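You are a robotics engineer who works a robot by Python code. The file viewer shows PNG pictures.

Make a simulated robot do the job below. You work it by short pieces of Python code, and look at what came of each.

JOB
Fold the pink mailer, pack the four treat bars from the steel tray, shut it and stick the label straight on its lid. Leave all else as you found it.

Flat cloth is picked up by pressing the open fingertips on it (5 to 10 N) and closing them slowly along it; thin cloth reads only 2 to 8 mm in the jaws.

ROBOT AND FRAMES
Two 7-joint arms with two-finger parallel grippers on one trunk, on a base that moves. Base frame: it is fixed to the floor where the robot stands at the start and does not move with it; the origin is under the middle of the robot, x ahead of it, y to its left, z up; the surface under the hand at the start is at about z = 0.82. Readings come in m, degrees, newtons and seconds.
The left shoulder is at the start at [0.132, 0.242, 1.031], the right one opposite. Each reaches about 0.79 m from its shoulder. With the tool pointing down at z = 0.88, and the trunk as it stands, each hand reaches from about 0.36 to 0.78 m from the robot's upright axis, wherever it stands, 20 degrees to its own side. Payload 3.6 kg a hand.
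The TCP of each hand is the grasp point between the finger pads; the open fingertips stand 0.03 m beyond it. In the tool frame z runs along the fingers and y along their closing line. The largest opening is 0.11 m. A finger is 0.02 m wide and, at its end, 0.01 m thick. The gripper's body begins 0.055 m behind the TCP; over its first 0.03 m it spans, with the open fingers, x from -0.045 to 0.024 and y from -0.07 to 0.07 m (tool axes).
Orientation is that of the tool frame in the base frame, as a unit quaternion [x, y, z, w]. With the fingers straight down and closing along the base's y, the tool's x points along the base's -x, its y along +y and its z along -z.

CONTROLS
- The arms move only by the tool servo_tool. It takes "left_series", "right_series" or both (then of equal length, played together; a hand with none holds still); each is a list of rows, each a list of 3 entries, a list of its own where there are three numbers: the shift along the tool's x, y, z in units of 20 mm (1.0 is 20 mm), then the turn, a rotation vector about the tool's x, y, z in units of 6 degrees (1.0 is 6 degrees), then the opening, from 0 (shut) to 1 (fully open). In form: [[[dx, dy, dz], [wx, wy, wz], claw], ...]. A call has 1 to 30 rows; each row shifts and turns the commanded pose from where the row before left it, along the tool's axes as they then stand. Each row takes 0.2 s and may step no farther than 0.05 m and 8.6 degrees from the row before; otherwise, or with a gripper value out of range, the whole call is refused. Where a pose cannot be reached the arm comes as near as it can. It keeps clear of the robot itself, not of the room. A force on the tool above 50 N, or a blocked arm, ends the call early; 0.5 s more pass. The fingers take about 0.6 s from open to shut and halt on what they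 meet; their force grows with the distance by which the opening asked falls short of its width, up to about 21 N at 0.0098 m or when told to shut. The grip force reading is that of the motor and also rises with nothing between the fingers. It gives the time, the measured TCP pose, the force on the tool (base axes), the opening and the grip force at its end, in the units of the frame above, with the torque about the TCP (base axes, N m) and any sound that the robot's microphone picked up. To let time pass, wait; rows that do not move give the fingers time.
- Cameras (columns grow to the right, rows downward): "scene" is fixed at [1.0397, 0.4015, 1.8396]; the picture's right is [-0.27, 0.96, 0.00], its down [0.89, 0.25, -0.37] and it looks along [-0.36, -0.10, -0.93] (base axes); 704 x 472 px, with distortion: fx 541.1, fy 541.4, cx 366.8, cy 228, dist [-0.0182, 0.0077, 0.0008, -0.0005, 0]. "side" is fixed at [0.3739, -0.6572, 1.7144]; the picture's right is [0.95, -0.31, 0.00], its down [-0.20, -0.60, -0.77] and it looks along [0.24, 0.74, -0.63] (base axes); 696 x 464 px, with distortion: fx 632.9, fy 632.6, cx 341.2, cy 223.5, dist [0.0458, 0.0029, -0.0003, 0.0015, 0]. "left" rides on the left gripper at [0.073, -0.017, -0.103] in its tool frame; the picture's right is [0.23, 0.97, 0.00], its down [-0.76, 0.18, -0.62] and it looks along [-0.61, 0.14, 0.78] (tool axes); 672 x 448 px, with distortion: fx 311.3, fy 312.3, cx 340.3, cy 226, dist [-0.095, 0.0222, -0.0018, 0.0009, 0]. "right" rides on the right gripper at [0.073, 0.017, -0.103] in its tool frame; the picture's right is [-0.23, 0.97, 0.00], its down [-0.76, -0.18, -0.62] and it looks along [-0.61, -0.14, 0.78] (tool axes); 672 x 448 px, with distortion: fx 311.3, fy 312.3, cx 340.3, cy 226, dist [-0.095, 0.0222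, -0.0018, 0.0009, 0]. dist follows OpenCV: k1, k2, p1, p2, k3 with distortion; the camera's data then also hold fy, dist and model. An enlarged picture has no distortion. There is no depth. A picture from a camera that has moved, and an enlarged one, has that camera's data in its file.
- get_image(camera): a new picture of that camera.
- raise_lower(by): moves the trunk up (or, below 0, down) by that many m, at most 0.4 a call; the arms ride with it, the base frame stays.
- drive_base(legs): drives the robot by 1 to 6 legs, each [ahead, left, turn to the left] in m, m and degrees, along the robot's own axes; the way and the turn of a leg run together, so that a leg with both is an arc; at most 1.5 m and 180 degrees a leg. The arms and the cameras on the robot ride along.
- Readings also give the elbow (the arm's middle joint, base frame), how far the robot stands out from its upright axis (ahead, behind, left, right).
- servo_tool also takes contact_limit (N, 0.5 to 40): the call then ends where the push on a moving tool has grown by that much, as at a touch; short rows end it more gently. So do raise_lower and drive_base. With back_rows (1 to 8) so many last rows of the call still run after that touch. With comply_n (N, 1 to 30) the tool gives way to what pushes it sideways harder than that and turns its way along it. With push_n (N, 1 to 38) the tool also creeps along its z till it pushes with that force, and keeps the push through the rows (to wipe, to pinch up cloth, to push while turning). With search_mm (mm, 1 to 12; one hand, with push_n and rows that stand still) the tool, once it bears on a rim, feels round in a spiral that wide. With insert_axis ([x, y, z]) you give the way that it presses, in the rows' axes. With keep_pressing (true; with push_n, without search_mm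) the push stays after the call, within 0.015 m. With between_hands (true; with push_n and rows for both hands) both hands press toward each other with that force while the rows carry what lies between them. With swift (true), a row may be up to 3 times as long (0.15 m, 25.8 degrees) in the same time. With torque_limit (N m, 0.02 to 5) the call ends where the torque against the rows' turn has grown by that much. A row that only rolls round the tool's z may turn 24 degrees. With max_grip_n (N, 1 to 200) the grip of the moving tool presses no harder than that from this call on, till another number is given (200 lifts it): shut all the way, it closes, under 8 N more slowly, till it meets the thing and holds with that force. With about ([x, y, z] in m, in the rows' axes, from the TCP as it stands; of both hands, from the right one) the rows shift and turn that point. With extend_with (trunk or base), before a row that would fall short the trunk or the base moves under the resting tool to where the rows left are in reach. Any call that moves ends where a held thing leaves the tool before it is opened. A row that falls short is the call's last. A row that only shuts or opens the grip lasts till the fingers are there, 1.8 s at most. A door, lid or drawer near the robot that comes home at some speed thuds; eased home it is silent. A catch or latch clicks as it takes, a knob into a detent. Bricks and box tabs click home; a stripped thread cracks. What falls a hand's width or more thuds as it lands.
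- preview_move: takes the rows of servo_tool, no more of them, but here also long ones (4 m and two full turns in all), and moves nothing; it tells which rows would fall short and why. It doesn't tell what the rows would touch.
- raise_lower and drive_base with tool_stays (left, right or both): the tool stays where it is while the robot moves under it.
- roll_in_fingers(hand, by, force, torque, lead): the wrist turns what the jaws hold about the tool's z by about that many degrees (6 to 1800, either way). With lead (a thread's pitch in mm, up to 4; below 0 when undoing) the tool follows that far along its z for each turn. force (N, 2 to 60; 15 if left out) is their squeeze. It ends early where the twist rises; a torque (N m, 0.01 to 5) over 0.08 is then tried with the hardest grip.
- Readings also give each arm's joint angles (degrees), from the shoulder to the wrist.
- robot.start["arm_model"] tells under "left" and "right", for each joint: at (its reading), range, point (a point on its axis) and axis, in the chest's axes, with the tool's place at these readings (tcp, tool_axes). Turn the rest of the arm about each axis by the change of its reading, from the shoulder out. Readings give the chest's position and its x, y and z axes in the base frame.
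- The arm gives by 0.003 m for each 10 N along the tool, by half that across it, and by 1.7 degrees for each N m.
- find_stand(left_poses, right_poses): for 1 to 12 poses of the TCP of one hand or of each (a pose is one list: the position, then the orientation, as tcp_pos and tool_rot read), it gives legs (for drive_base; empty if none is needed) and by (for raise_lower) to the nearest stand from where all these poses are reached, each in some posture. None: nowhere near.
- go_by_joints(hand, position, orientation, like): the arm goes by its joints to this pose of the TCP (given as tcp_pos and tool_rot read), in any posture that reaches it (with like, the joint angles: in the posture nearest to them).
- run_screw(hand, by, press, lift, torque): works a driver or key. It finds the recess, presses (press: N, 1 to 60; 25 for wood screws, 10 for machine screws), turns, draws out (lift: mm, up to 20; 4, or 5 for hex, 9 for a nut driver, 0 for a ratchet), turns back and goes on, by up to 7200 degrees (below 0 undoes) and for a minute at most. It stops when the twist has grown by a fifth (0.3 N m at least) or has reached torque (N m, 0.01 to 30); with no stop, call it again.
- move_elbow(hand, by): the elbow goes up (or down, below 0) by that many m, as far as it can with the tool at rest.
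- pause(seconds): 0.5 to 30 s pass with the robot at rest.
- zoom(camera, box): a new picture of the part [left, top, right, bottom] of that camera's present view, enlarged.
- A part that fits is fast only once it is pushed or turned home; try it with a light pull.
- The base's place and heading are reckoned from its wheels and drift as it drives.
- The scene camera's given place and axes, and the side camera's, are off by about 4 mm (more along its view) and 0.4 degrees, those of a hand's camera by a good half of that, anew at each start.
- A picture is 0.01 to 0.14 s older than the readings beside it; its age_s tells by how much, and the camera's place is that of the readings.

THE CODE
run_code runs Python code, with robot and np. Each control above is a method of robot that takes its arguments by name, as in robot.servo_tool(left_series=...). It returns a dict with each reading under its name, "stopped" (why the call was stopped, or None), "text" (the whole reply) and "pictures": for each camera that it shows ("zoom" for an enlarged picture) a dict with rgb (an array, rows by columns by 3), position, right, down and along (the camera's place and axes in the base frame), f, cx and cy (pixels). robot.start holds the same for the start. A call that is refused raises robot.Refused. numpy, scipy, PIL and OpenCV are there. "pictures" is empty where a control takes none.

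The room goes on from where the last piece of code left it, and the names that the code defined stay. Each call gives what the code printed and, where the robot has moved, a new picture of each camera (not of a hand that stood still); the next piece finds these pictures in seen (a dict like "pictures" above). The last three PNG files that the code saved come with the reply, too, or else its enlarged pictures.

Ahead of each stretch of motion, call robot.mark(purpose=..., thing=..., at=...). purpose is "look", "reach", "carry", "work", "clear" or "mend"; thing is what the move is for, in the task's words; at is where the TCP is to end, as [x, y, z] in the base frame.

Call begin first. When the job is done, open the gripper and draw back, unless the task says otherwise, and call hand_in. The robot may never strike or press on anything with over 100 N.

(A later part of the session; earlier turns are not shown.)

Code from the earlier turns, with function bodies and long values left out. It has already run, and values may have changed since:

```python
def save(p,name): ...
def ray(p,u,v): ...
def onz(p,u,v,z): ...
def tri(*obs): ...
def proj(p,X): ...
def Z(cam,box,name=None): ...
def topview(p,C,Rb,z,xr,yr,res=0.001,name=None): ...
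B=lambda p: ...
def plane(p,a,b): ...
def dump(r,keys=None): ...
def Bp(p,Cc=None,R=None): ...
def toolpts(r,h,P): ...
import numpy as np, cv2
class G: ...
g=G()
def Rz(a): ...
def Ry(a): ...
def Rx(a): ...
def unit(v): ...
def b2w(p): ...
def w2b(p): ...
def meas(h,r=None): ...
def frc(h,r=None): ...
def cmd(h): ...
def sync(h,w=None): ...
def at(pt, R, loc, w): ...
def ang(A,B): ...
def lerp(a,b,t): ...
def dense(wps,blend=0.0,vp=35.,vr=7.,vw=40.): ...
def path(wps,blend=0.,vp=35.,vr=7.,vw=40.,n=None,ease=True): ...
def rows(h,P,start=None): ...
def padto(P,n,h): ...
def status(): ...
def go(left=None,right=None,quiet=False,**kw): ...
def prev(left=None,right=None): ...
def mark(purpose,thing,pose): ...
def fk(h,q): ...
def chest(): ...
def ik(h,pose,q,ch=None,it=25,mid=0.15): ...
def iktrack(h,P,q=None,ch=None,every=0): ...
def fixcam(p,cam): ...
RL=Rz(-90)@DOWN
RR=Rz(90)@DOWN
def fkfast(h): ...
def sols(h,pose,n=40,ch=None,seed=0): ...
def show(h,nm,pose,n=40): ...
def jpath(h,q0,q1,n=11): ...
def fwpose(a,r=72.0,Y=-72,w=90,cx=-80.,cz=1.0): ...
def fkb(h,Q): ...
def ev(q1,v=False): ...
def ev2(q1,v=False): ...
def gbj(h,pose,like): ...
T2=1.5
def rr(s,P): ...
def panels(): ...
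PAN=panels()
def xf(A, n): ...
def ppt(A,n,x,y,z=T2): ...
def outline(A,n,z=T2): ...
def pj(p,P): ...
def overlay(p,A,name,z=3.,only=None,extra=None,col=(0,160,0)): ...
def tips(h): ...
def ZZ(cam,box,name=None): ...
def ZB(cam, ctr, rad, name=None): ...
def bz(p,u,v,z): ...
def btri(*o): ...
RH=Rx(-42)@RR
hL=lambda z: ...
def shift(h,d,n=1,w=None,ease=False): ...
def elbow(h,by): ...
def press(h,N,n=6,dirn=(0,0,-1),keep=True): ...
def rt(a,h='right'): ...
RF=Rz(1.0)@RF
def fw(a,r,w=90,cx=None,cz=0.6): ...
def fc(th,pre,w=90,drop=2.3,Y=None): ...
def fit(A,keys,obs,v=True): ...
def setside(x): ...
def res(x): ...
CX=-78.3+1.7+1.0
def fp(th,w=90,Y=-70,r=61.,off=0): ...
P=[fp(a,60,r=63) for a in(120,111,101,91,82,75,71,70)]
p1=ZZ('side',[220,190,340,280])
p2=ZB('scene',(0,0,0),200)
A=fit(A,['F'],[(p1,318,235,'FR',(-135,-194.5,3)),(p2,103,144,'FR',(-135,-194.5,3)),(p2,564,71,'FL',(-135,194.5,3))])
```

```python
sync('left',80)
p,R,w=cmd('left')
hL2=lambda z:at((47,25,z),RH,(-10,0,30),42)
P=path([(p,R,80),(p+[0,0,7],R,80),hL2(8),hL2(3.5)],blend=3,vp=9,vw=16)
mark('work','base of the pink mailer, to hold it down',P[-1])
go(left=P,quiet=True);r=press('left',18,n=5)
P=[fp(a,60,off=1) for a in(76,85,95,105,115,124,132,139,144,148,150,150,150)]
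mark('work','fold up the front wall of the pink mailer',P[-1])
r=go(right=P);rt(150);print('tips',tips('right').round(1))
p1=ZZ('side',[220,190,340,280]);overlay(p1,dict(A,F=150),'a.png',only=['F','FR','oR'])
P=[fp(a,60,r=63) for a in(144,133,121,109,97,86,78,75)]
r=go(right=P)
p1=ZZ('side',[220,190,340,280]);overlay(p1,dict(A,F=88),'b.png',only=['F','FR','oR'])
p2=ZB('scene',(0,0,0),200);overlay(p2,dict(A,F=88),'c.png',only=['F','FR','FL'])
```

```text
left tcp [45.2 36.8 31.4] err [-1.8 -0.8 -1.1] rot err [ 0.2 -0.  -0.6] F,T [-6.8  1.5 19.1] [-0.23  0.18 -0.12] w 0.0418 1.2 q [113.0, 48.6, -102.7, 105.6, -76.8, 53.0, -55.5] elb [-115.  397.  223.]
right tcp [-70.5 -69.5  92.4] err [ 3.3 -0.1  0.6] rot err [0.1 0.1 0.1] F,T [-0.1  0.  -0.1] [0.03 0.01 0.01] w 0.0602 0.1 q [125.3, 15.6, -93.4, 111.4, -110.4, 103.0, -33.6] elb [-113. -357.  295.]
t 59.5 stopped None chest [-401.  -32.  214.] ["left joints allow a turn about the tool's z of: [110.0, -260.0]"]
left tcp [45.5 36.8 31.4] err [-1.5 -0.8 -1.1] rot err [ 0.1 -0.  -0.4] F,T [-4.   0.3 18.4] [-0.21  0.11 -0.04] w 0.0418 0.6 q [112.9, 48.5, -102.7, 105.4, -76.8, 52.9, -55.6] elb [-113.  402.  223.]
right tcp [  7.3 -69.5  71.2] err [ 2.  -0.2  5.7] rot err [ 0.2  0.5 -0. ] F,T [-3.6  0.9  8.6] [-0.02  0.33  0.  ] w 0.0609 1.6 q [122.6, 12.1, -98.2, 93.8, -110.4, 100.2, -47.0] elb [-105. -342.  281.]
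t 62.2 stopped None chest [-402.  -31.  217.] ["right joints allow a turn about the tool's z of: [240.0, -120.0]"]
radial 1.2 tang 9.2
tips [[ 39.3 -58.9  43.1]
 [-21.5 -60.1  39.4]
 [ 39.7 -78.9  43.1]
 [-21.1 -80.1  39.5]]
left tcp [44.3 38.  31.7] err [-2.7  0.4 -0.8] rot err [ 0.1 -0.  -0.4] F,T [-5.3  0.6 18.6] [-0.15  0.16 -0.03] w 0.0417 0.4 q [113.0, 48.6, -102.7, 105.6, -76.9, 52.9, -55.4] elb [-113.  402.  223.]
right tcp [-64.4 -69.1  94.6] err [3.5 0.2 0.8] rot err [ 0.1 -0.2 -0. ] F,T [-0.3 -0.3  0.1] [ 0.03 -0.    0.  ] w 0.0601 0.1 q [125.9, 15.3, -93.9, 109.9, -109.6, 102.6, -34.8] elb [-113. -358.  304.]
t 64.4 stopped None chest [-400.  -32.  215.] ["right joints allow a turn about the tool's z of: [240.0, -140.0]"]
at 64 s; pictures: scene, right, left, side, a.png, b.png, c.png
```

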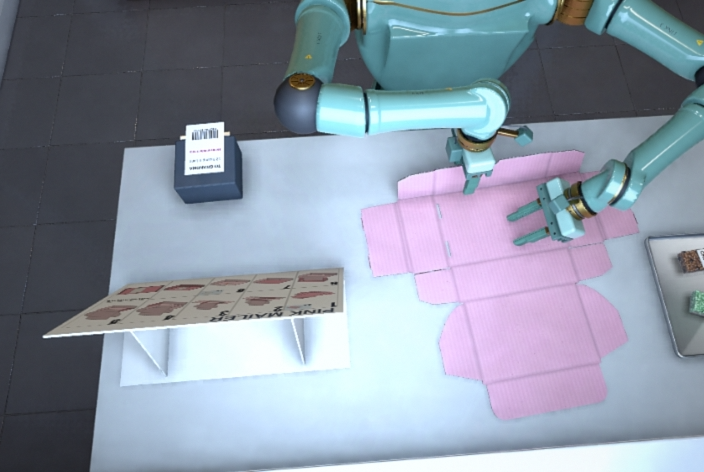

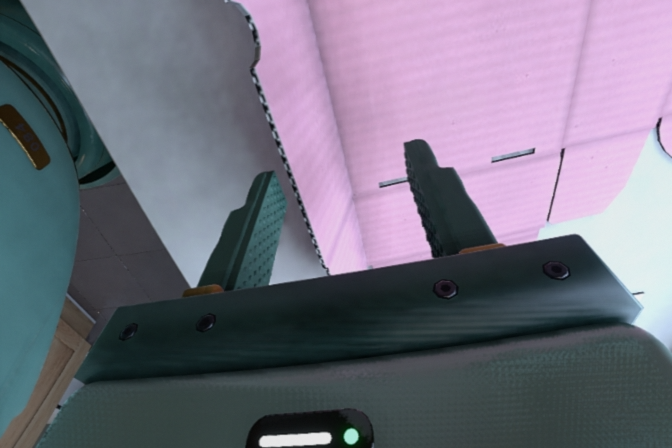

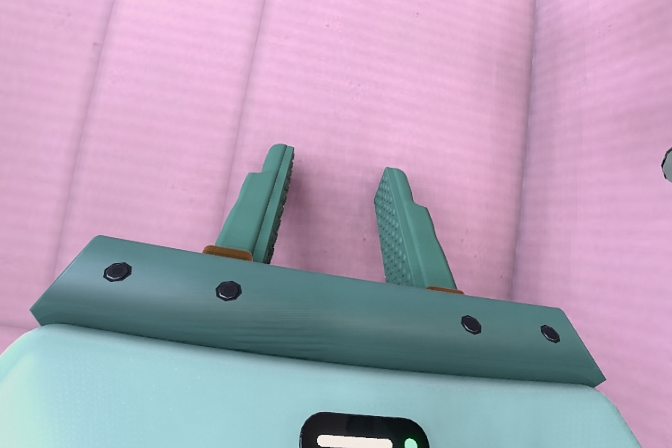

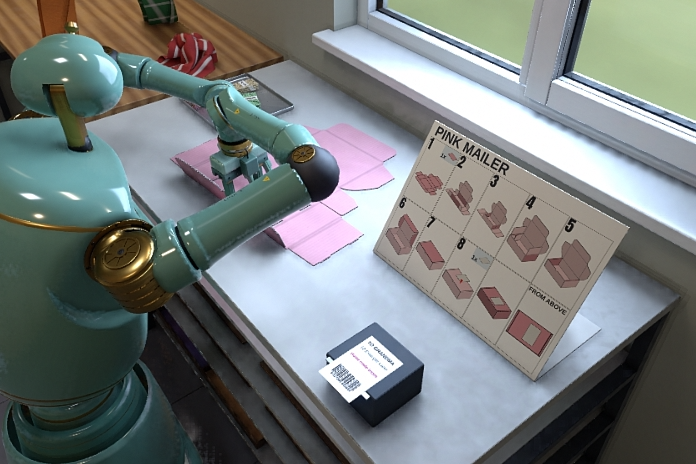

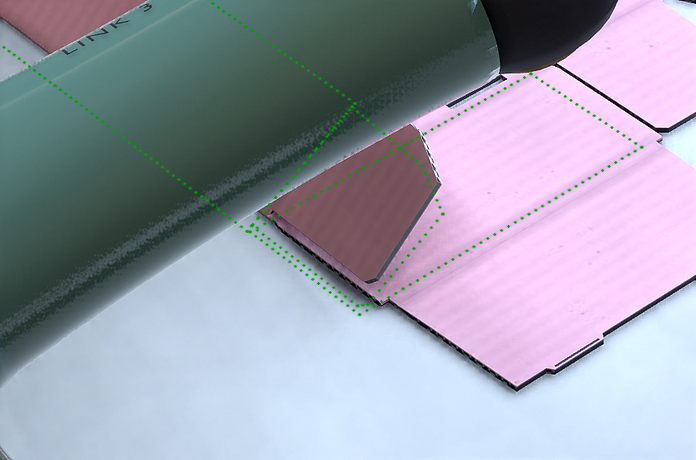

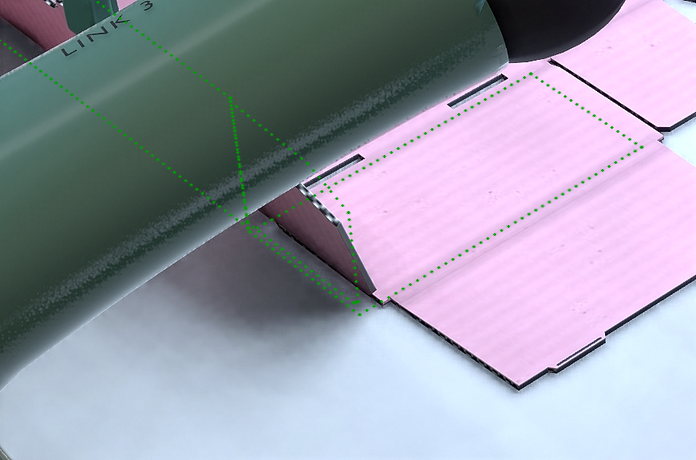

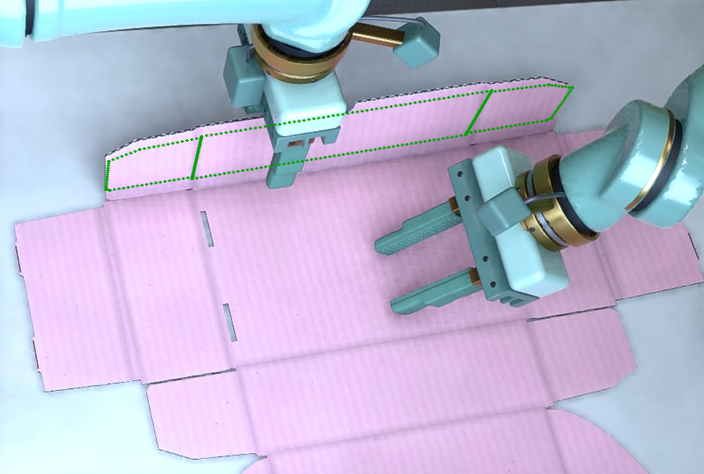

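```python
A=fit(A,['x','y','yaw'],[(p1,517,386,'iR',(-73.3,-274,3)),(p2,15,224,'iR',(-73.3,-274,3)),(p2,47,390,'iR',(73.3,-274,3)),(p2,161,450,'BR',(135,-194.5,3)),(p2,636,367,'BL',(135,194.5,3))])
print('pressed');fit(dict(A,F=135),['F'],[(p1,440,184,'FR',(-135,-194.5,3))])
A=fit(A,['F'],[(p1,343,221,'FR',(-135,-194.5,3)),(p2,106,156,'FR',(-135,-194.5,3)),(p2,568,84,'FL',(-135,194.5,3))])
```

```text
{'x': 13.2, 'y': 0.6, 'yaw': 0.8} res mm [ 0.   0.1 -0.2  0.1 -0.8  0.7 -0.5 -0.8  1.4 -0.1]
pressed
{'F': 129.1} res mm [-0.3  1.2]
{'F': 71.2} res mm [-1.2  0.7  0.4  0.9  0.6  0.5]
at 64 s; pictures: none, as the robot has not moved
```

```python
from scipy.spatial import cKDTree
lib5=r'''
def boxpts(x,y,z,s=7.):
    ax=[np.linspace(a,b,max(2,int(np.ceil((b-a)/s))+1)) for a,b in(x,y,z)]
    P=np.stack(np.meshgrid(*ax,indexing='ij'),-1).reshape(-1,3)
    m=np.zeros(len(P),bool)
    for i,(a,b) in enumerate((x,y,z)): m|=np.isclose(P[:,i],a)|np.isclose(P[:,i],b)
    return P[m]
def cyl(r,z0,z1): return np.array([(r*np.cos(a),r*np.sin(a),z) for z in np.arange(z0,z1+1,10) for a in np.linspace(0,6.283,28)])
def sph(c,r):
    k=np.arange(150)+.5;ph=np.arccos(1-2*k/150);t=np.pi*(1+5**.5)*k
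    return np.array(c)+r*np.stack([np.cos(t)*np.sin(ph),np.sin(t)*np.sin(ph),np.cos(ph)],1)
BODY=np.vstack([boxpts((-24,24),(-56,56),(-115,-55)),boxpts((-45,-24),(-18,18),(-105,-55)),cyl(37,-135,-115),cyl(44,-230,-140)])
FING=np.vstack([boxpts((-10,10),(1.5,11),(0,30),3.),boxpts((-10,10),(1.5,16),(-55,0),4.),boxpts((-12,12),(0,17),(-75,-55))])
def handpts(h,pose):
    p,R,w=pose;s=1 if h=='right' else -1
    cam=np.vstack([sph((82,19*s,-115),25),np.linspace((35,0,-128),(75,17*s,-118),8)])
    D={'f+':FING+[0,w/2,0],'f-':FING*[1,-1,1]-[0,w/2,0],'body':BODY,'cam':cam}
    return {k:v@R.T+p for k,v in D.items()}
def polyd(Q,poly):
    poly=np.array(poly,float);a=poly;b=np.roll(poly,-1,0);e=b-a
    t=np.clip(((Q[:,None]-a)*e).sum(2)/(e*e).sum(1),0,1);d=np.linalg.norm(Q[:,None]-(a+t[...,None]*e),axis=2).min(1)
    y=Q[:,1:2];c=((a[:,1]>y)!=(b[:,1]>y))&(Q[:,0:1]<a[:,0]+(y-a[:,1])*e[:,0]/np.where(e[:,1]==0,1e-9,e[:,1]))
    return np.where(c.sum(1)%2==1,0,d)
def pand(P,A,n):
    R,t=xf(A,n)
    if 'T' in A: R,t=A['T'][0]@R,A['T'][0]@t+A['T'][1]
    Q=(P-t)@R;return np.hypot(polyd(Q[:,:2],PAN[n][3]),Q[:,2]-T2)-1.5
CARD=np.array([(76+(174-76)*u+v*(-34+44*u),-325-19*u-415*v,293*u) for u in np.linspace(0,1,40) for v in np.linspace(0,.4,22)])
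def clear(h,pose,A,lim=12,other=None):
    H=handpts(h,pose);out={}
    for k,P in H.items():
        for n in PAN:
            d=pand(P,A,n).min()
            if d<lim: out[k+':'+n]=round(float(d),1)
        if P[:,2].min()<lim: out[k+':table']=round(float(P[:,2].min()),1)
        m=(P[:,0]>95)&(P[:,1]>255)
        if m.any() and P[m,2].min()-32<lim: out[k+':tray']=round(float(P[m,2].min()-32),1)
    allp=np.vstack(list(H.values()));d=cKDTree(CARD).query(allp)[0].min()
    if d<40: out['card']=round(float(d))
    if other is not None:
        d=cKDTree(np.vstack(list(handpts('left' if h=='right' else 'right',other).values()))).query(allp)[0].min()
        if d<40: out['other']=round(float(d))
    return out
def trim(h,v):
    p,R,w=g.cmd[h];g.cmd[h]=(p+g.R@np.array(v,float)/1000,R,w)
'''
exec(lib5)
trim('right',(2.7,-0.2,0.3))
Rr=Rx(6)@Ry(2.0);piv=np.array([-66,-277,0.]);AT=dict(A,T=(Rr,piv-Rr@piv))
for n,f in(('dL',(250,176)),('BL',(135,194)),('iL',(73,274)),('dR',(277,-176)),('tuck',(372,-90)),('iR',(73,-274))):
    print(n,(Rr@(ppt(A,n,*f,0)-piv)+piv).round(0))
for lean,yaw in((55,15),(55,22),(60,20)):
    ROD=Rz(yaw)@Rx(-lean)@RR
    ps=at((262,160,3),ROD,(-10,0,30),0)
    q,e,a_,J=ik('left',ps,g.last['left_joint angles'],it=40)
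    print(lean,yaw,q.round(0),round(e,1),J[3].round(0),clear('left',ps,AT,20))
```

```text
dL [261. 179.  36.]
BL [145. 195.  42.]
iL [ 82. 273.  53.]
dR [ 292. -171.   -1.]
tuck [386. -84.   4.]
iR [  90. -272.   -5.]
55 15 [ 102.   32.  -92.   32.  -56.   82. -109.] 0.0 [-70. 322. 175.] {'f+:dL': -0.9, 'f+:table': 3.0, 'f-:dL': -0.8, 'f-:table': 3.0, 'body:tray': -5.3}
55 22 [101.  40. -91.  48. -56.  67. -93.] 0.0 [-88. 360. 176.] {'f+:dL': -1.1, 'f+:table': 3.0, 'f-:dL': -0.7, 'f-:table': 3.0, 'body:tray': -1.7}
60 20 [  98.   39.  -88.   43.  -52.   70. -101.] 0.0 [-87. 355. 165.] {'f+:dL': -0.8, 'f+:table': 3.0, 'f-:dL': -0.7, 'f-:table': 3.0, 'body:table': 15.2, 'body:tray': -13.7}
at 64 s; pictures: none, as the robot has not moved
```

```python
exec(lib5.replace("m=(P[:,0]>95)&(P[:,1]>255)\n        if m.any() and P[m,2].min()-32<lim: out[k+':tray']=round(float(P[m,2].min()-32),1)","m=(P[:,0]>95)&(P[:,1]>255)\n        zz=P[m,2]-np.where(P[m,1]>288,34,18)\n        if m.any() and zz.min()<lim: out[k+':tray']=round(float(zz.min()),1)"))
Rr=Rx(7.5)@Ry(2.4);AT=dict(A,F=86,T=(Rr,piv-Rr@piv+[0,0,3]))
for n,f in(('dL',(250,176)),('BL',(135,194)),('iL',(73,274)),('dR',(277,-176)),('tuck',(372,-90)),('iR',(73,-274))):
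    print(n,(Rr@(ppt(A,n,*f,0)-piv)+piv).round(0))
ROD=Rz(18)@Rx(-52)@RR
rod=lambda x,y,z,R=None:at((x,y,z),ROD if R is None else R,(-10,0,30),0)
for y in(180,172,166): print(y,clear('left',rod(262,y,4),AT,15))
sync('left',42);p,R,w=cmd('left')
trim('left',(1.0,0,-8));p0=cmd('left')
PL=path([p0,(p+[0,0,25],R,42),(rod(200,170,70)[0],lerp((p,R,0),rod(0,0,0),.7)[1],10),rod(262,205,40),rod(262,203,22)],blend=35,vp=30)
print(len(PL));iktrack('left',PL,every=4)
for x in PL[::2]: print(x[0].round(0),clear('left',x,A,12))
print(clear('left',PL[-1],AT,20))
prev(left=PL)
```

```text
dL [260. 178.  46.]
BL [145. 194.  53.]
iL [ 82. 272.  66.]
dR [ 292. -170.   -1.]
tuck [386. -83.   6.]
iR [  90. -272.   -6.]
180 {'f+:dL': 14.0, 'f+:table': 4.0, 'f-:table': 4.0, 'body:tray': 10.1}
172 {'f+:dL': 8.9, 'f+:table': 4.0, 'f-:dL': 11.6, 'f-:table': 4.0, 'body:tray': 10.8}
166 {'f+:dL': 5.2, 'f+:table': 4.0, 'f-:dL': 7.8, 'f-:table': 4.0, 'body:tray': 10.8}
13
   0 [ 114.   49. -102.  106.  -77.   54.  -55.] 0.0 0.0 elb [-115.  402.  224.]
   4 [114.  53. -98.  91. -69.  64. -72.] 0.0 0.0 elb [-128.  418.  226.]
   8 [112.  49. -96.  64. -63.  76. -89.] 0.0 0.0 elb [-114.  401.  221.]
   12 [ 105.   36.  -94.   33.  -59.   84. -106.] 0.0 0.0 elb [-77. 342. 191.]
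left ik worst 0.0 min margin 30.8 q [ 105.   36.  -94.   33.  -59.   84. -106.] elbow [-77. 342. 191.]
[45. 38. 39.] {'f+:base': 7.4, 'f+:table': 10.4, 'f-:base': 7.4, 'f-:table': 10.4}
[77. 71. 65.] {}
[117. 110.  76.] {}
[157. 150.  86.] {}
[199. 187.  91.] {}
[245. 215.  71.] {}
[257. 220.  48.] {}
{'f+:dL': 15.1, 'f-:dL': 17.2, 'body:tray': 12.8}
preview: every row is in reach
at 64 s; pictures: scene, side
```

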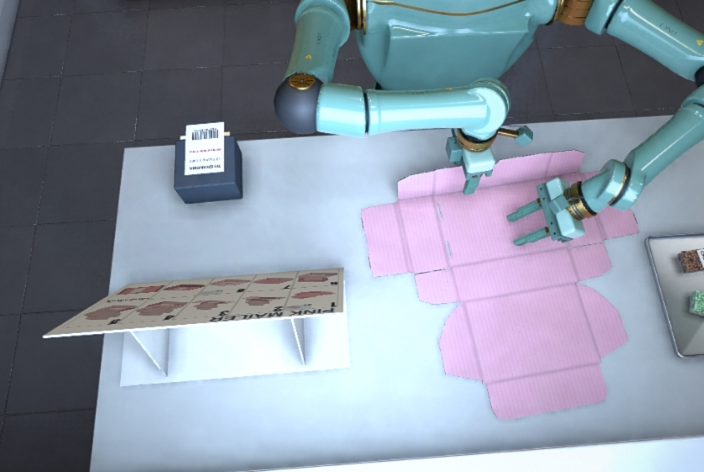

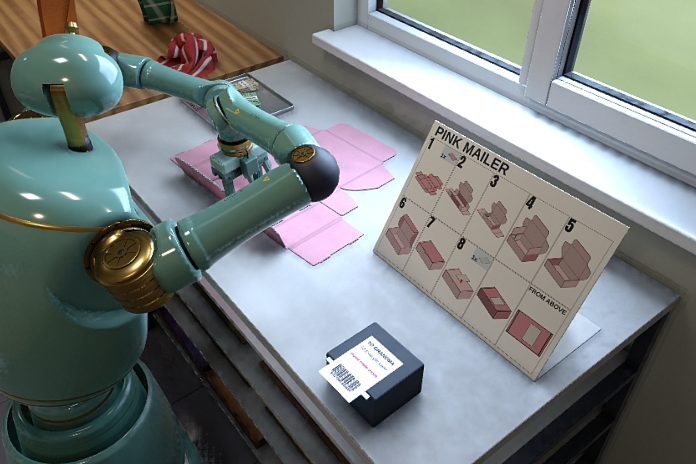

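```python
pinch=at((-68.0,-69.5,33),RF,(0,0,30),60)
P=path([cmd('right'),pinch],vp=14);P+=[(pinch[0],RF,30),(pinch[0],RF,0),(pinch[0],RF,0)]
mark('reach','front wall of the pink mailer',pinch)
go(right=P,max_grip_n=18)
def rot_about(pose,R,c,t=(0,0,0)): return (R@(pose[0]-np.array(c,float))+np.array(c,float)+np.array(t,float),R@pose[1],pose[2])
pin0=cmd('right')
tilt=lambda f:rot_about(pin0,Rx(7.5*f)@Ry(2.4*f),piv,(0,0,4*min(1,f*3)))
PR=[pin0]*(len(PL)-2)+[tilt(f) for f in(.1,.3,.55,.78,.93,1)]
mark('reach','lid of the pink mailer, to fold up the back wall',PL[-1])
go(PL,PR)
p1=ZB('side',(150,60,20),230);overlay(p1,A,'a.png')
p2=ZB('scene',(200,150,20),110,'b.png')
```

```text
left tcp [44.4 38.  31.7] err [-0.9 -0.   8. ] rot err [0. 0. 0.] F,T [-5.4  1.8 19.3] [-0.19  0.14 -0.06] w 0.0417 0.4 q [112.9, 48.6, -102.7, 105.6, -76.8, 52.9, -55.4] elb [-112.  402.  221.]
right tcp [-66.6 -69.3  62. ] err [ 3.5  0.1 -0.9] rot err [ 0.1 -0.4 -0.2] F,T [4.2 0.1 1.4] [-0.06 -0.3  -0.05] w 0.0027 20.9 q [122.7, 15.3, -96.1, 112.1, -113.1, 99.7, -30.9] elb [-110. -358.  285.]
t 67.5 stopped None chest [-400.  -32.  215.] ["right joints allow a turn about the tool's z of: [230.0, -140.0]"]
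left tcp [256.4 217.6  49.5] err [-0.2 -2.   1.2] rot err [ 0.8 -0.   0.1] F,T [-0.3 -0.6  0.5] [-0.02 -0.    0.02] w 0.0001 14.5 q [104.7, 36.6, -91.5, 34.4, -62.3, 83.8, -104.5] elb [-79. 344. 188.]
right tcp [-67.3 -79.9  93.6] err [ 0.1 -0.5  0. ] rot err [-0.   0.2 -0. ] F,T [-0.  -0.3  0.3] [-0.16 -0.01 -0.01] w 0.0026 20.8 q [122.0, 21.9, -90.5, 113.3, -107.5, 98.2, -34.9] elb [-119. -391.  277.]
t 72.1 stopped None chest [-399.  -31.  215.] ["left joints allow a turn about the tool's z of: [70.0, -280.0]", "right joints allow a turn about the tool's z of: [240.0, -140.0]"]
at 72 s; pictures: scene, right, left, side, a.png, b.png
```

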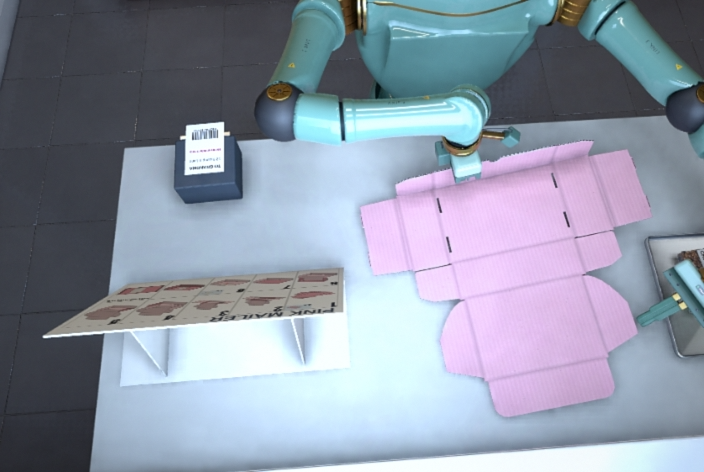

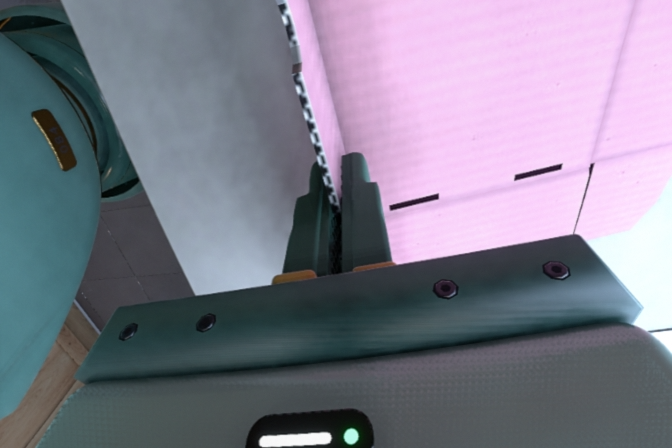

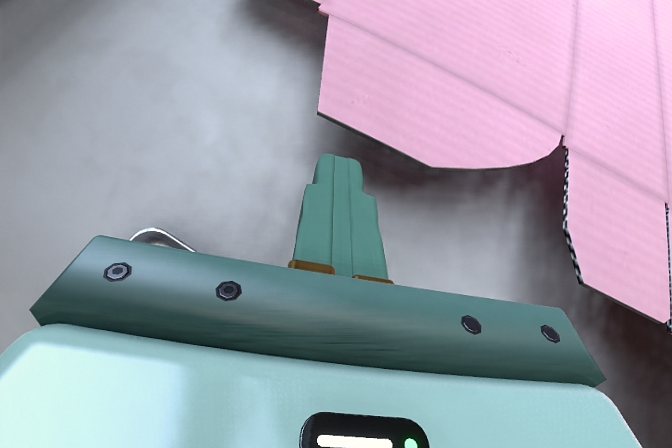

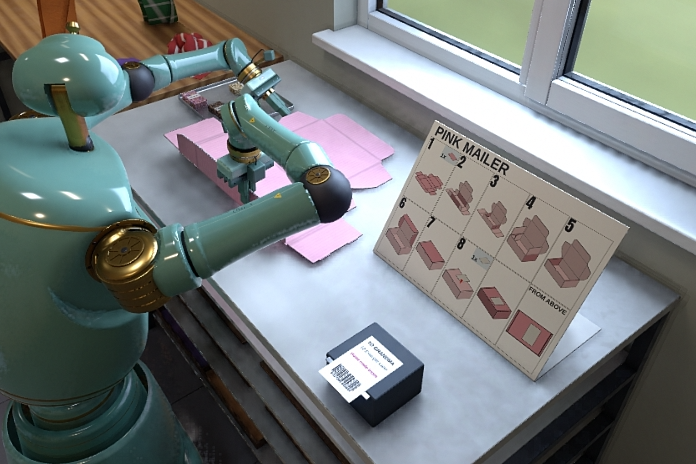

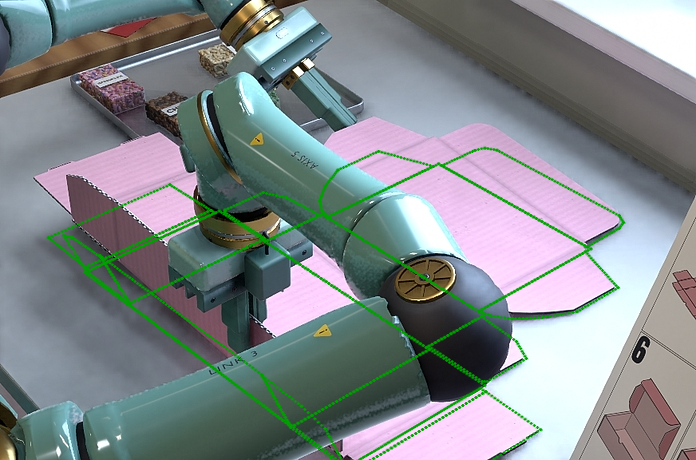

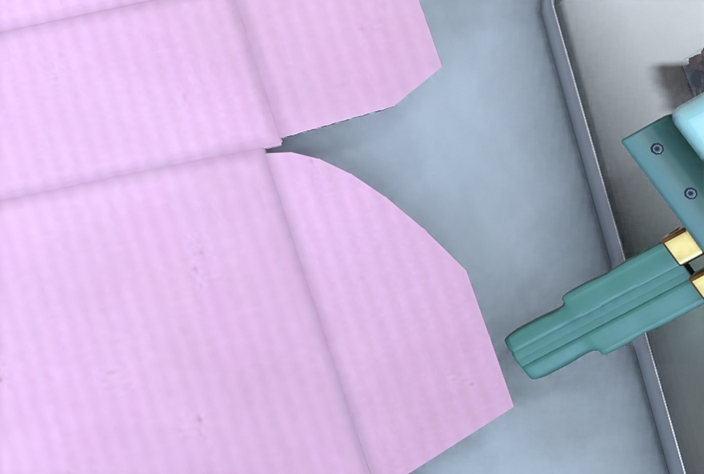

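```python
pl=seen['left']
print(btri((p2,513,406),(pl,318,114)),btri((p2,467,271),(pl,432,167)),btri((p2,441,67),(pl,581,283)))
print(btri((p2,513,406),(p1,376,117)))
print(tips('left').round(1),btri((p2,505,339),(pl,358,160)),btri((p2,522,365),(pl,322,157)))
```

```text
(array([284.7, 180.6,  45.3]), [0.0019, 0.0019]) (array([227.6, 178.6,  48.3]), [0.0015, 0.0015]) (array([139.8, 195.1,  52. ]), [0.0012, 0.0012])
(array([283.7, 177.8,  47.7]), [0.0011, 0.0011])
[[265.6 189.4  38.5]
 [265.6 189.5  38.5]
 [261.7 201.3  22.9]
 [261.8 201.4  22.9]] (array([257.8, 189.1,  40.5]), [0.0027, 0.0027]) (array([271.1, 194.5,  38.1]), [0.0049, 0.0049])
at 72 s; pictures: none, as the robot has not moved
```

```python
trim('left',(-0.2,-1.5,1.0))
PL=path([cmd('left'),rod(262,196,5),rod(261,165,4.5)],blend=10,vp=12)
mark('reach','lid of the pink mailer, to fold up the back wall',PL[-1])
PR=[cmd('right')]*len(PL)+[tilt(f) for f in(.85,.6,.35,.15,0.03)]
go(PL,PR)
p=cmd('right')
RHr=Rz(1)@RL
hR=lambda z:at((24,-22,z),RHr,(0,0,30),70)
P=[(p[0],p[1],20),(p[0],p[1],45)]+path([(p[0],p[1],45),(p[0]+[-3,0,66],p[1],70),hR(98),hR(20)],blend=30,vp=28)
mark('reach','base of the pink mailer, to hold it down',hR(3))
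go(right=P)
p2=ZB('scene',(200,150,20),110,'b.png')
```

```text
left tcp [258.  183.5  31.6] err [2.4 1.9 0.8] rot err [ 0.6 -0.1  0. ] F,T [ 0.2  0.8 -0.6] [ 0.04 -0.02 -0.02] w 0.0001 14.5 q [102.5, 35.8, -90.3, 39.8, -61.8, 76.6, -98.9] elb [-76. 340. 182.]
right tcp [-68.9 -68.9  63.4] err [ 1.1  0.8 -0.7] rot err [-0.1  0.2 -0.1] F,T [-0.  -0.1  0.9] [ 0.04 -0.1  -0.27] w 0.0026 21.4 q [122.8, 15.4, -95.9, 112.3, -112.3, 99.8, -31.1] elb [-111. -359.  282.]
t 74.8 stopped None chest [-399.  -31.  215.] ["left joints allow a turn about the tool's z of: [70.0, -280.0]", "right joints allow a turn about the tool's z of: [230.0, -140.0]"]
left tcp [258.3 183.3  31.8] err [2.7 1.7 1. ] rot err [ 0.7 -0.  -0.1] F,T [-0.7 -0.5  0. ] [-0.04 -0.01 -0.02] w 0.0001 14.7 q [102.5, 35.8, -90.3, 39.8, -61.8, 76.6, -98.9] elb [-76. 340. 182.]
right tcp [ 23.7 -21.6  49.8] err [-0.3  0.4 -0.2] rot err [ 0.1  0.1 -0.2] F,T [ 0.2 -0.3  0.5] [-0.01  0.02  0.02] w 0.0694 0.0 q [120.3, 2.1, -99.8, 80.5, -107.1, 99.7, -50.1] elb [ -95. -284.  268.]
t 78.0 stopped None chest [-399.  -31.  215.] ["right joints allow a turn about the tool's z of: [250.0, -120.0]"]
at 78 s; pictures: scene, right, left, side, b.png
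```

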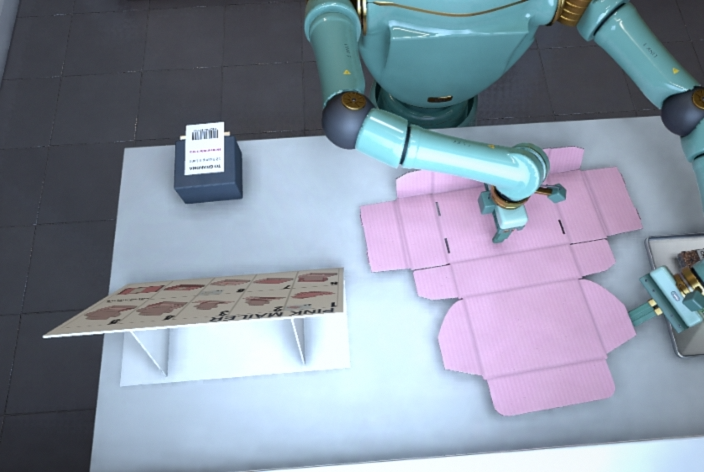

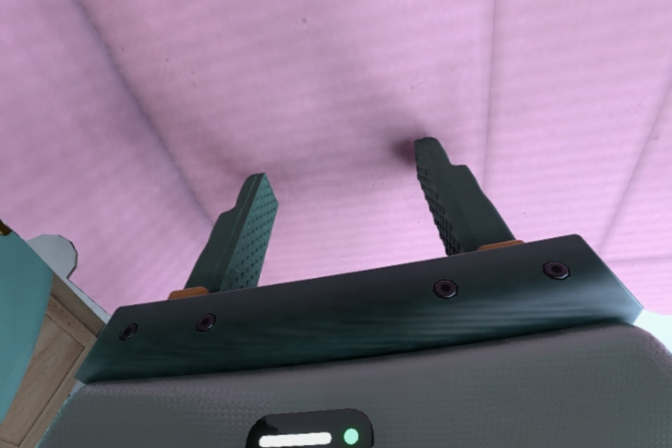

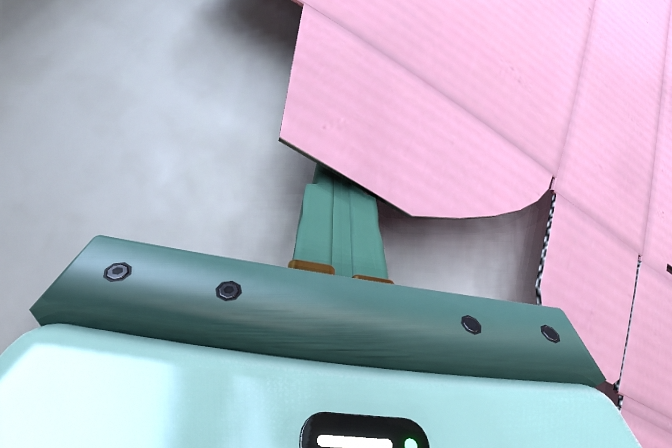

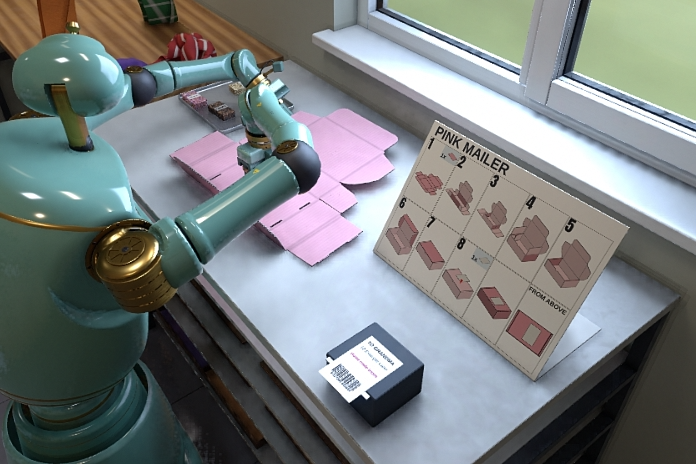

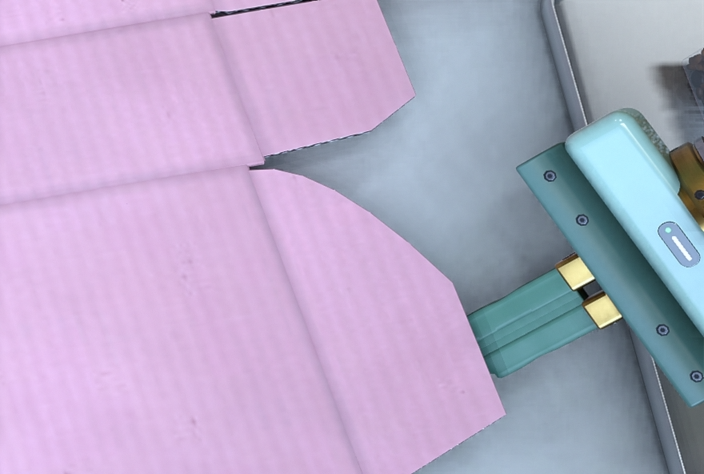

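```python
mark('work','base of the pink mailer, to hold it down',hR(3))
go(right=path([cmd('right'),hR(2.0)],n=4),quiet=True);press('right',22,n=5)
p2=ZB('scene',(80,0,0),240,'a.png');p1=ZZ('side',[220,190,380,290],'b.png');p3=ZB('scene',(200,150,20),110,'c.png')
pl=robot.get_image(camera='left')['pictures']['left']
```

```text
left tcp [257.3 182.9  32.4] err [1.7 1.3 1.6] rot err [ 0.7 -0.  -0.1] F,T [ 1.1  1.8 -0.4] [ 0.02 -0.03  0.01] w 0.0001 14.5 q [102.4, 35.7, -90.3, 39.6, -61.8, 76.6, -99.0] elb [-79. 342. 181.]
right tcp [ 24.4 -22.4  32.9] err [ 0.4 -0.4  0.9] rot err [ 0.2 -0.  -0.2] F,T [ 0.4 -2.6 20.9] [-0.08  0.08 -0.06] w 0.0695 0.1 q [118.4, 2.0, -100.7, 80.4, -108.0, 97.9, -49.2] elb [ -96. -284.  259.]
t 80.3 stopped None chest [-399.  -31.  215.] ["right joints allow a turn about the tool's z of: [240.0, -120.0]"]
at 80 s; pictures: scene, right, side, a.png, b.png, c.png
```

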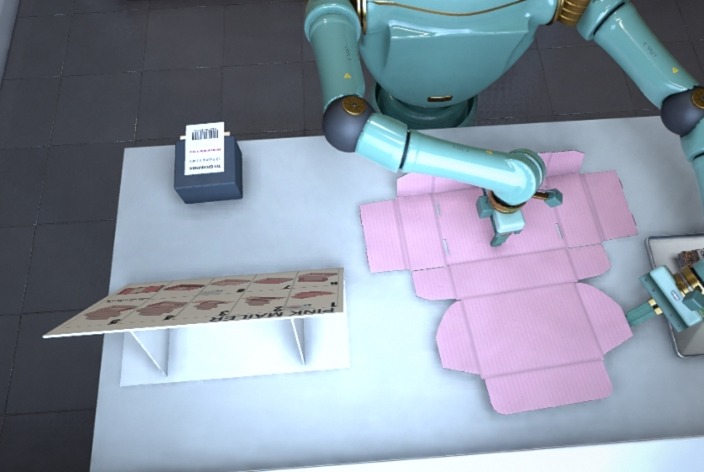

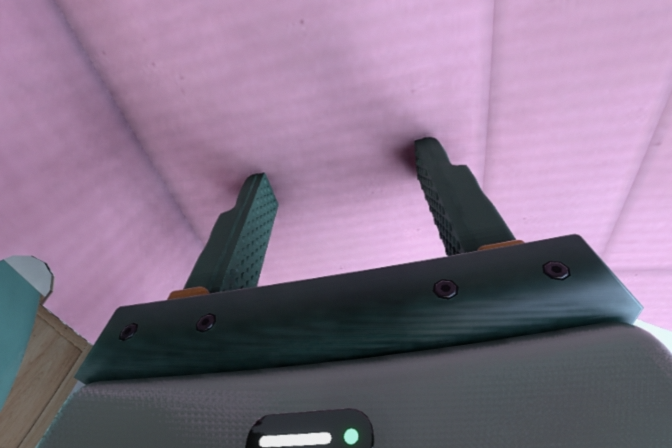

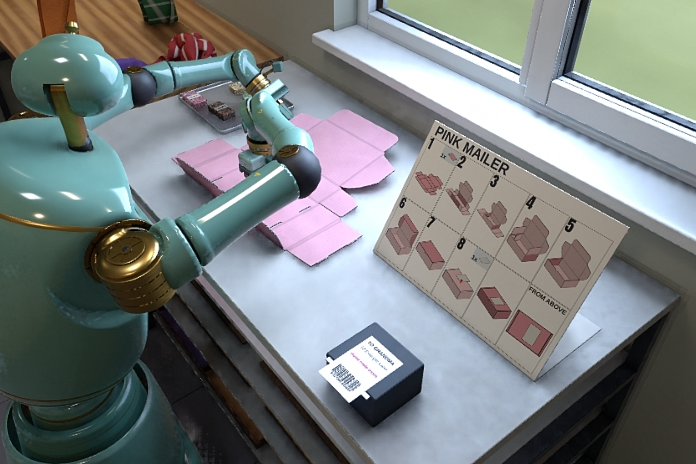

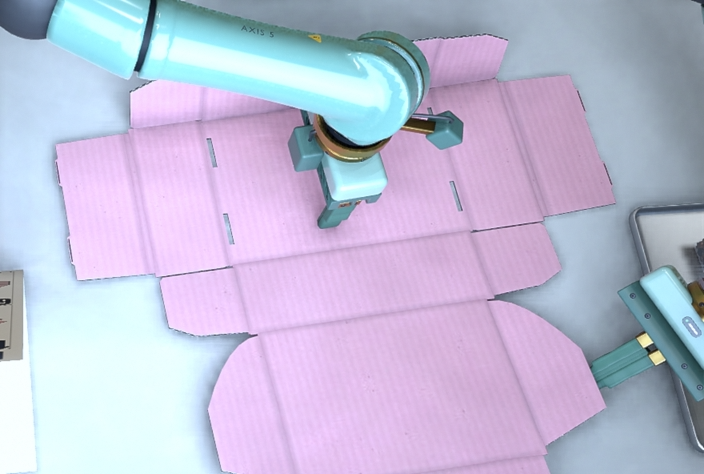

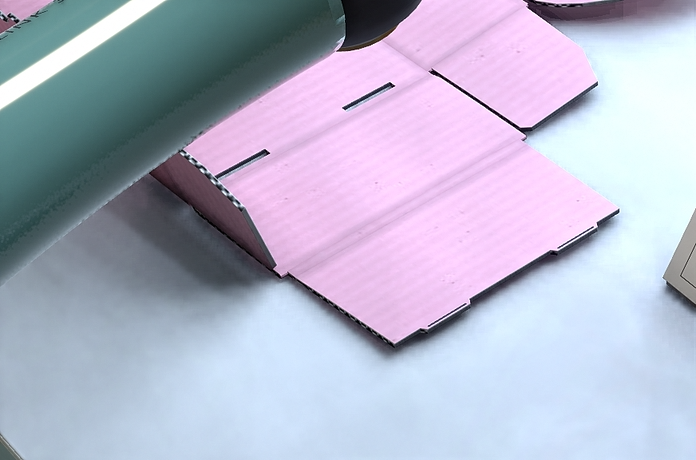

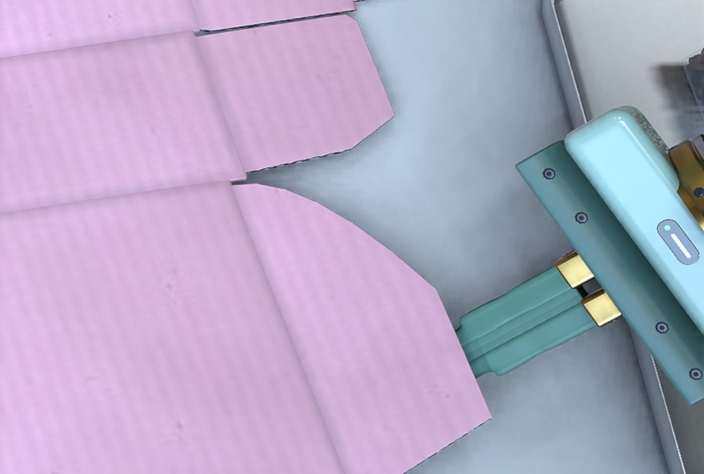

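```python
A=fit(A,['x','y','yaw'],[(p2,56,144,'iR',(-73.3,-274,3)),(p2,77,279,'iR',(73.3,-274,3)),(p2,570,75,'iL',(-73.3,274,3)),(p2,615,204,'iL',(73.3,274,3)),(p1,394,344,'iR',(-73.3,-274,3)),(p1,619,210,'iR',(73.3,-274,3))])
A=fit(A,['F'],[(p1,244,208,'FR',(-135,-194.5,3)),(p2,130,92,'FR',(-135,-194.5,3)),(p2,508,40,'FL',(-135,194.5,3))])
trim('left',(2,1.5,1.2));print(cmd('left')[0]+ROD@[-10,0,30])
def rodarc(th,r=165,Yt=152,R=None):
    # rod pose whose near side touches the flap plane at angle th about the back crease
    R=ROD if R is None else R;t=np.radians(th);c=np.array([80+A['x']-Yt*np.radians(A['yaw']),0,2.]);u=np.array([np.cos(t),0,np.sin(t)]);n=np.array([np.sin(t),0,-np.cos(t)])
    ps=rod(0,Yt,0,R);H=handpts('left',ps);P=np.vstack([H['f+'],H['f-']]);P=P[P[:,1]<174+A['y']]
    k=(P@n).min();m=P[P@n<k+3].mean(0)
    d=c+u*(r-m@u)+n*(1.5-k);return (ps[0]+[d[0],0,d[2]],R,0)
hold=meas('right')+(70,)
for th_ in(14,20,30,45,60,75,85):
    ps=rodarc(th_);print(th_,(ps[0]+ROD@[-10,0,30]).round(0),clear('left',ps,dict(A,B=th_),14,hold),clear('right',hold,dict(A,B=th_-4,lid=7),20))
iktrack('left',[rodarc(t_) for t_ in range(15,141,5)],every=4)
H2=Rx(30)@Rz(1)@RL
h2=lambda z:at((12,-203,z),H2,(-10,0,30),80)
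for th_ in(90,105,120,135,142):
    ps=rodarc(th_);print(th_,(ps[0]+ROD@[-10,0,30]).round(0),clear('left',ps,dict(A,B=th_),14,h2(3)),clear('right',h2(3),dict(A,B=th_-4,lid=7),20))
```

```text
{'x': 11.4, 'y': -2.2, 'yaw': -0.6} res mm [-0.   1.6  0.5  2.   0.2  0.3  1.8 -0.6 -0.5  3.3 -0.8  3. ]
{'F': 69.9} res mm [-0.9  1.1  0.9 -0.1  0.7  1.4]
[263.  166.5   5.7]
14 [275. 152.  -4.] {'f+:dL': -0.5, 'f+:table': -3.7, 'f-:dL': 4.8, 'f-:table': -3.7} {'f+:base': -0.1, 'f+:B': 19.1, 'f+:table': 2.9, 'f-:base': -0.2, 'f-:table': 2.8}
20 [270. 152.  13.] {'f+:dL': -0.5, 'f+:table': 12.7, 'f-:dL': 6.2, 'f-:table': 12.7} {'f+:base': -0.1, 'f+:B': 19.1, 'f+:table': 2.9, 'f-:base': -0.2, 'f-:table': 2.8}
30 [258. 152.  39.] {'f+:dL': -0.5, 'f-:dL': 7.9} {'f+:base': -0.1, 'f+:B': 19.1, 'f+:table': 2.9, 'f-:base': -0.2, 'f-:table': 2.8}
45 [233. 152.  73.] {'f+:dL': -0.5, 'f-:dL': 10.6} {'f+:base': -0.1, 'f+:B': 19.1, 'f+:table': 2.9, 'f-:base': -0.2, 'f-:table': 2.8}
60 [200. 152. 101.] {'f+:dL': -0.4, 'f-:dL': 12.9} {'f+:base': -0.1, 'f+:B': 19.1, 'f+:table': 2.9, 'f-:base': -0.2, 'f-:table': 2.8}
75 [161. 152. 121.] {'f+:dL': -1.1} {'f+:base': -0.1, 'f+:B': 19.1, 'f+:table': 2.9, 'f-:base': -0.2, 'f-:table': 2.8}
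85 [132. 152. 134.] {'f+:dL': -1.5} {'f+:base': -0.1, 'f+:B': 18.8, 'f+:table': 2.9, 'f-:base': -0.2, 'f-:table': 2.8}
   0 [ 102.   30.  -90.   31.  -61.   79. -103.] 0.0 0.0 elb [-65. 312. 176.]
   4 [107.  40. -91.  50. -63.  74. -90.] 0.0 0.0 elb [-86. 361. 203.]
   8 [112.  49. -91.  68. -65.  70. -78.] 0.0 0.0 elb [-114.  403.  223.]
   12 [116.  58. -92.  85. -67.  67. -68.] 0.0 0.0 elb [-149.  439.  235.]
   16 [120.  67. -92. 100. -70.  64. -59.] 0.0 0.0 elb [-187.  468.  238.]
   20 [121.  75. -92. 114. -72.  61. -52.] 0.0 0.0 elb [-226.  491.  232.]
   24 [121.  84. -92. 128. -75.  58. -46.] 0.0 0.0 elb [-271.  508.  222.]
left ik worst 0.0 min margin 13.9 q [120.  86. -93. 130. -75.  57. -45.] elbow [-280.  511.  218.]
90 [118. 152. 135.] {'f+:dL': -0.8} {'f+:oR': 1.7, 'f+:sR': 0.4, 'f+:iR': 3.2, 'f+:table': 3.4, 'f-:oR': 2.0, 'f-:sR': -0.4, 'f-:iR': 0.7, 'f-:table': 2.6}
105 [ 76. 152. 138.] {'f+:dL': -0.4} {'f+:BR': 12.6, 'f+:oR': 1.7, 'f+:sR': 0.4, 'f+:iR': 3.2, 'f+:table': 3.4, 'f-:oR': 2.0, 'f-:sR': -0.4, 'f-:iR': 0.7, 'f-:table': 2.6, 'cam:dR': -1.4}
120 [ 29. 152. 136.] {'f+:dL': 0.1, 'f-:dL': 11.7} {'f+:BR': 2.3, 'f+:oR': 1.7, 'f+:sR': 0.4, 'f+:iR': 3.2, 'f+:table': 3.4, 'f-:oR': 2.0, 'f-:sR': -0.4, 'f-:iR': 0.7, 'f-:table': 2.6, 'cam:dR': 12.7}
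135 [-11. 152. 119.] {'f+:dL': 0.4, 'f-:dL': 8.7} {'f+:BR': -1.1, 'f+:oR': 1.7, 'f+:sR': 0.4, 'f+:iR': 3.2, 'f+:table': 3.4, 'f-:oR': 2.0, 'f-:sR': -0.4, 'f-:iR': 0.7, 'f-:table': 2.6}
142 [-26. 152. 105.] {'f+:dL': 0.4, 'f-:dL': 7.7} {'f+:BR': -1.5, 'f+:oR': 1.7, 'f+:sR': 0.4, 'f+:iR': 3.2, 'f+:table': 3.4, 'f-:oR': 2.0, 'f-:sR': -0.4, 'f-:iR': 0.7, 'f-:table': 2.6}
at 80 s; pictures: none, as the robot has not moved
```

```python
P=[lerp(cmd('left'),rodarc(19),.5),rodarc(19)]+[rodarc(t_) for t_ in(23,28,33,38,43,48,53,58,63,68,72,76,78,78,78)]
mark('work','fold up the back wall of the pink mailer',P[-1])
go(left=P)
p2=ZB('scene',(80,0,60),240);overlay(p2,dict(A,B=72,lid=5),'a.png',only=['B','lid','tuck','BR','dR','BL','dL'])
p1=ZB('side',(100,0,100),220);overlay(p1,dict(A,B=72,lid=5),'b.png',only=['B','lid','tuck','BR','dR','BL','dL'])
```

```text
left tcp [146.4 164.4 152.2] err [-0.9 -4.2  0.2] rot err [ 0.8 -0.1 -0. ] F,T [ 0.9  1.8 -1. ] [0.09 0.   0.03] w 0.0001 14.3 q [119.7, 59.0, -94.9, 87.7, -67.2, 65.6, -65.6] elb [-153.  441.  245.]
right tcp [ 24.4 -22.7  32.9] err [ 0.4 -0.7  0.9] rot err [ 0.2 -0.  -0.6] F,T [ 0.8 -3.2 22. ] [-0.14  0.1  -0.11] w 0.0694 0.1 q [118.5, 2.1, -100.6, 80.6, -108.1, 98.0, -49.0] elb [ -95. -286.  256.]
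t 83.8 stopped None chest [-399.  -31.  215.] ["left joints allow a turn about the tool's z of: [110.0, -260.0]"]
at 84 s; pictures: scene, left, side, a.png, b.png
```

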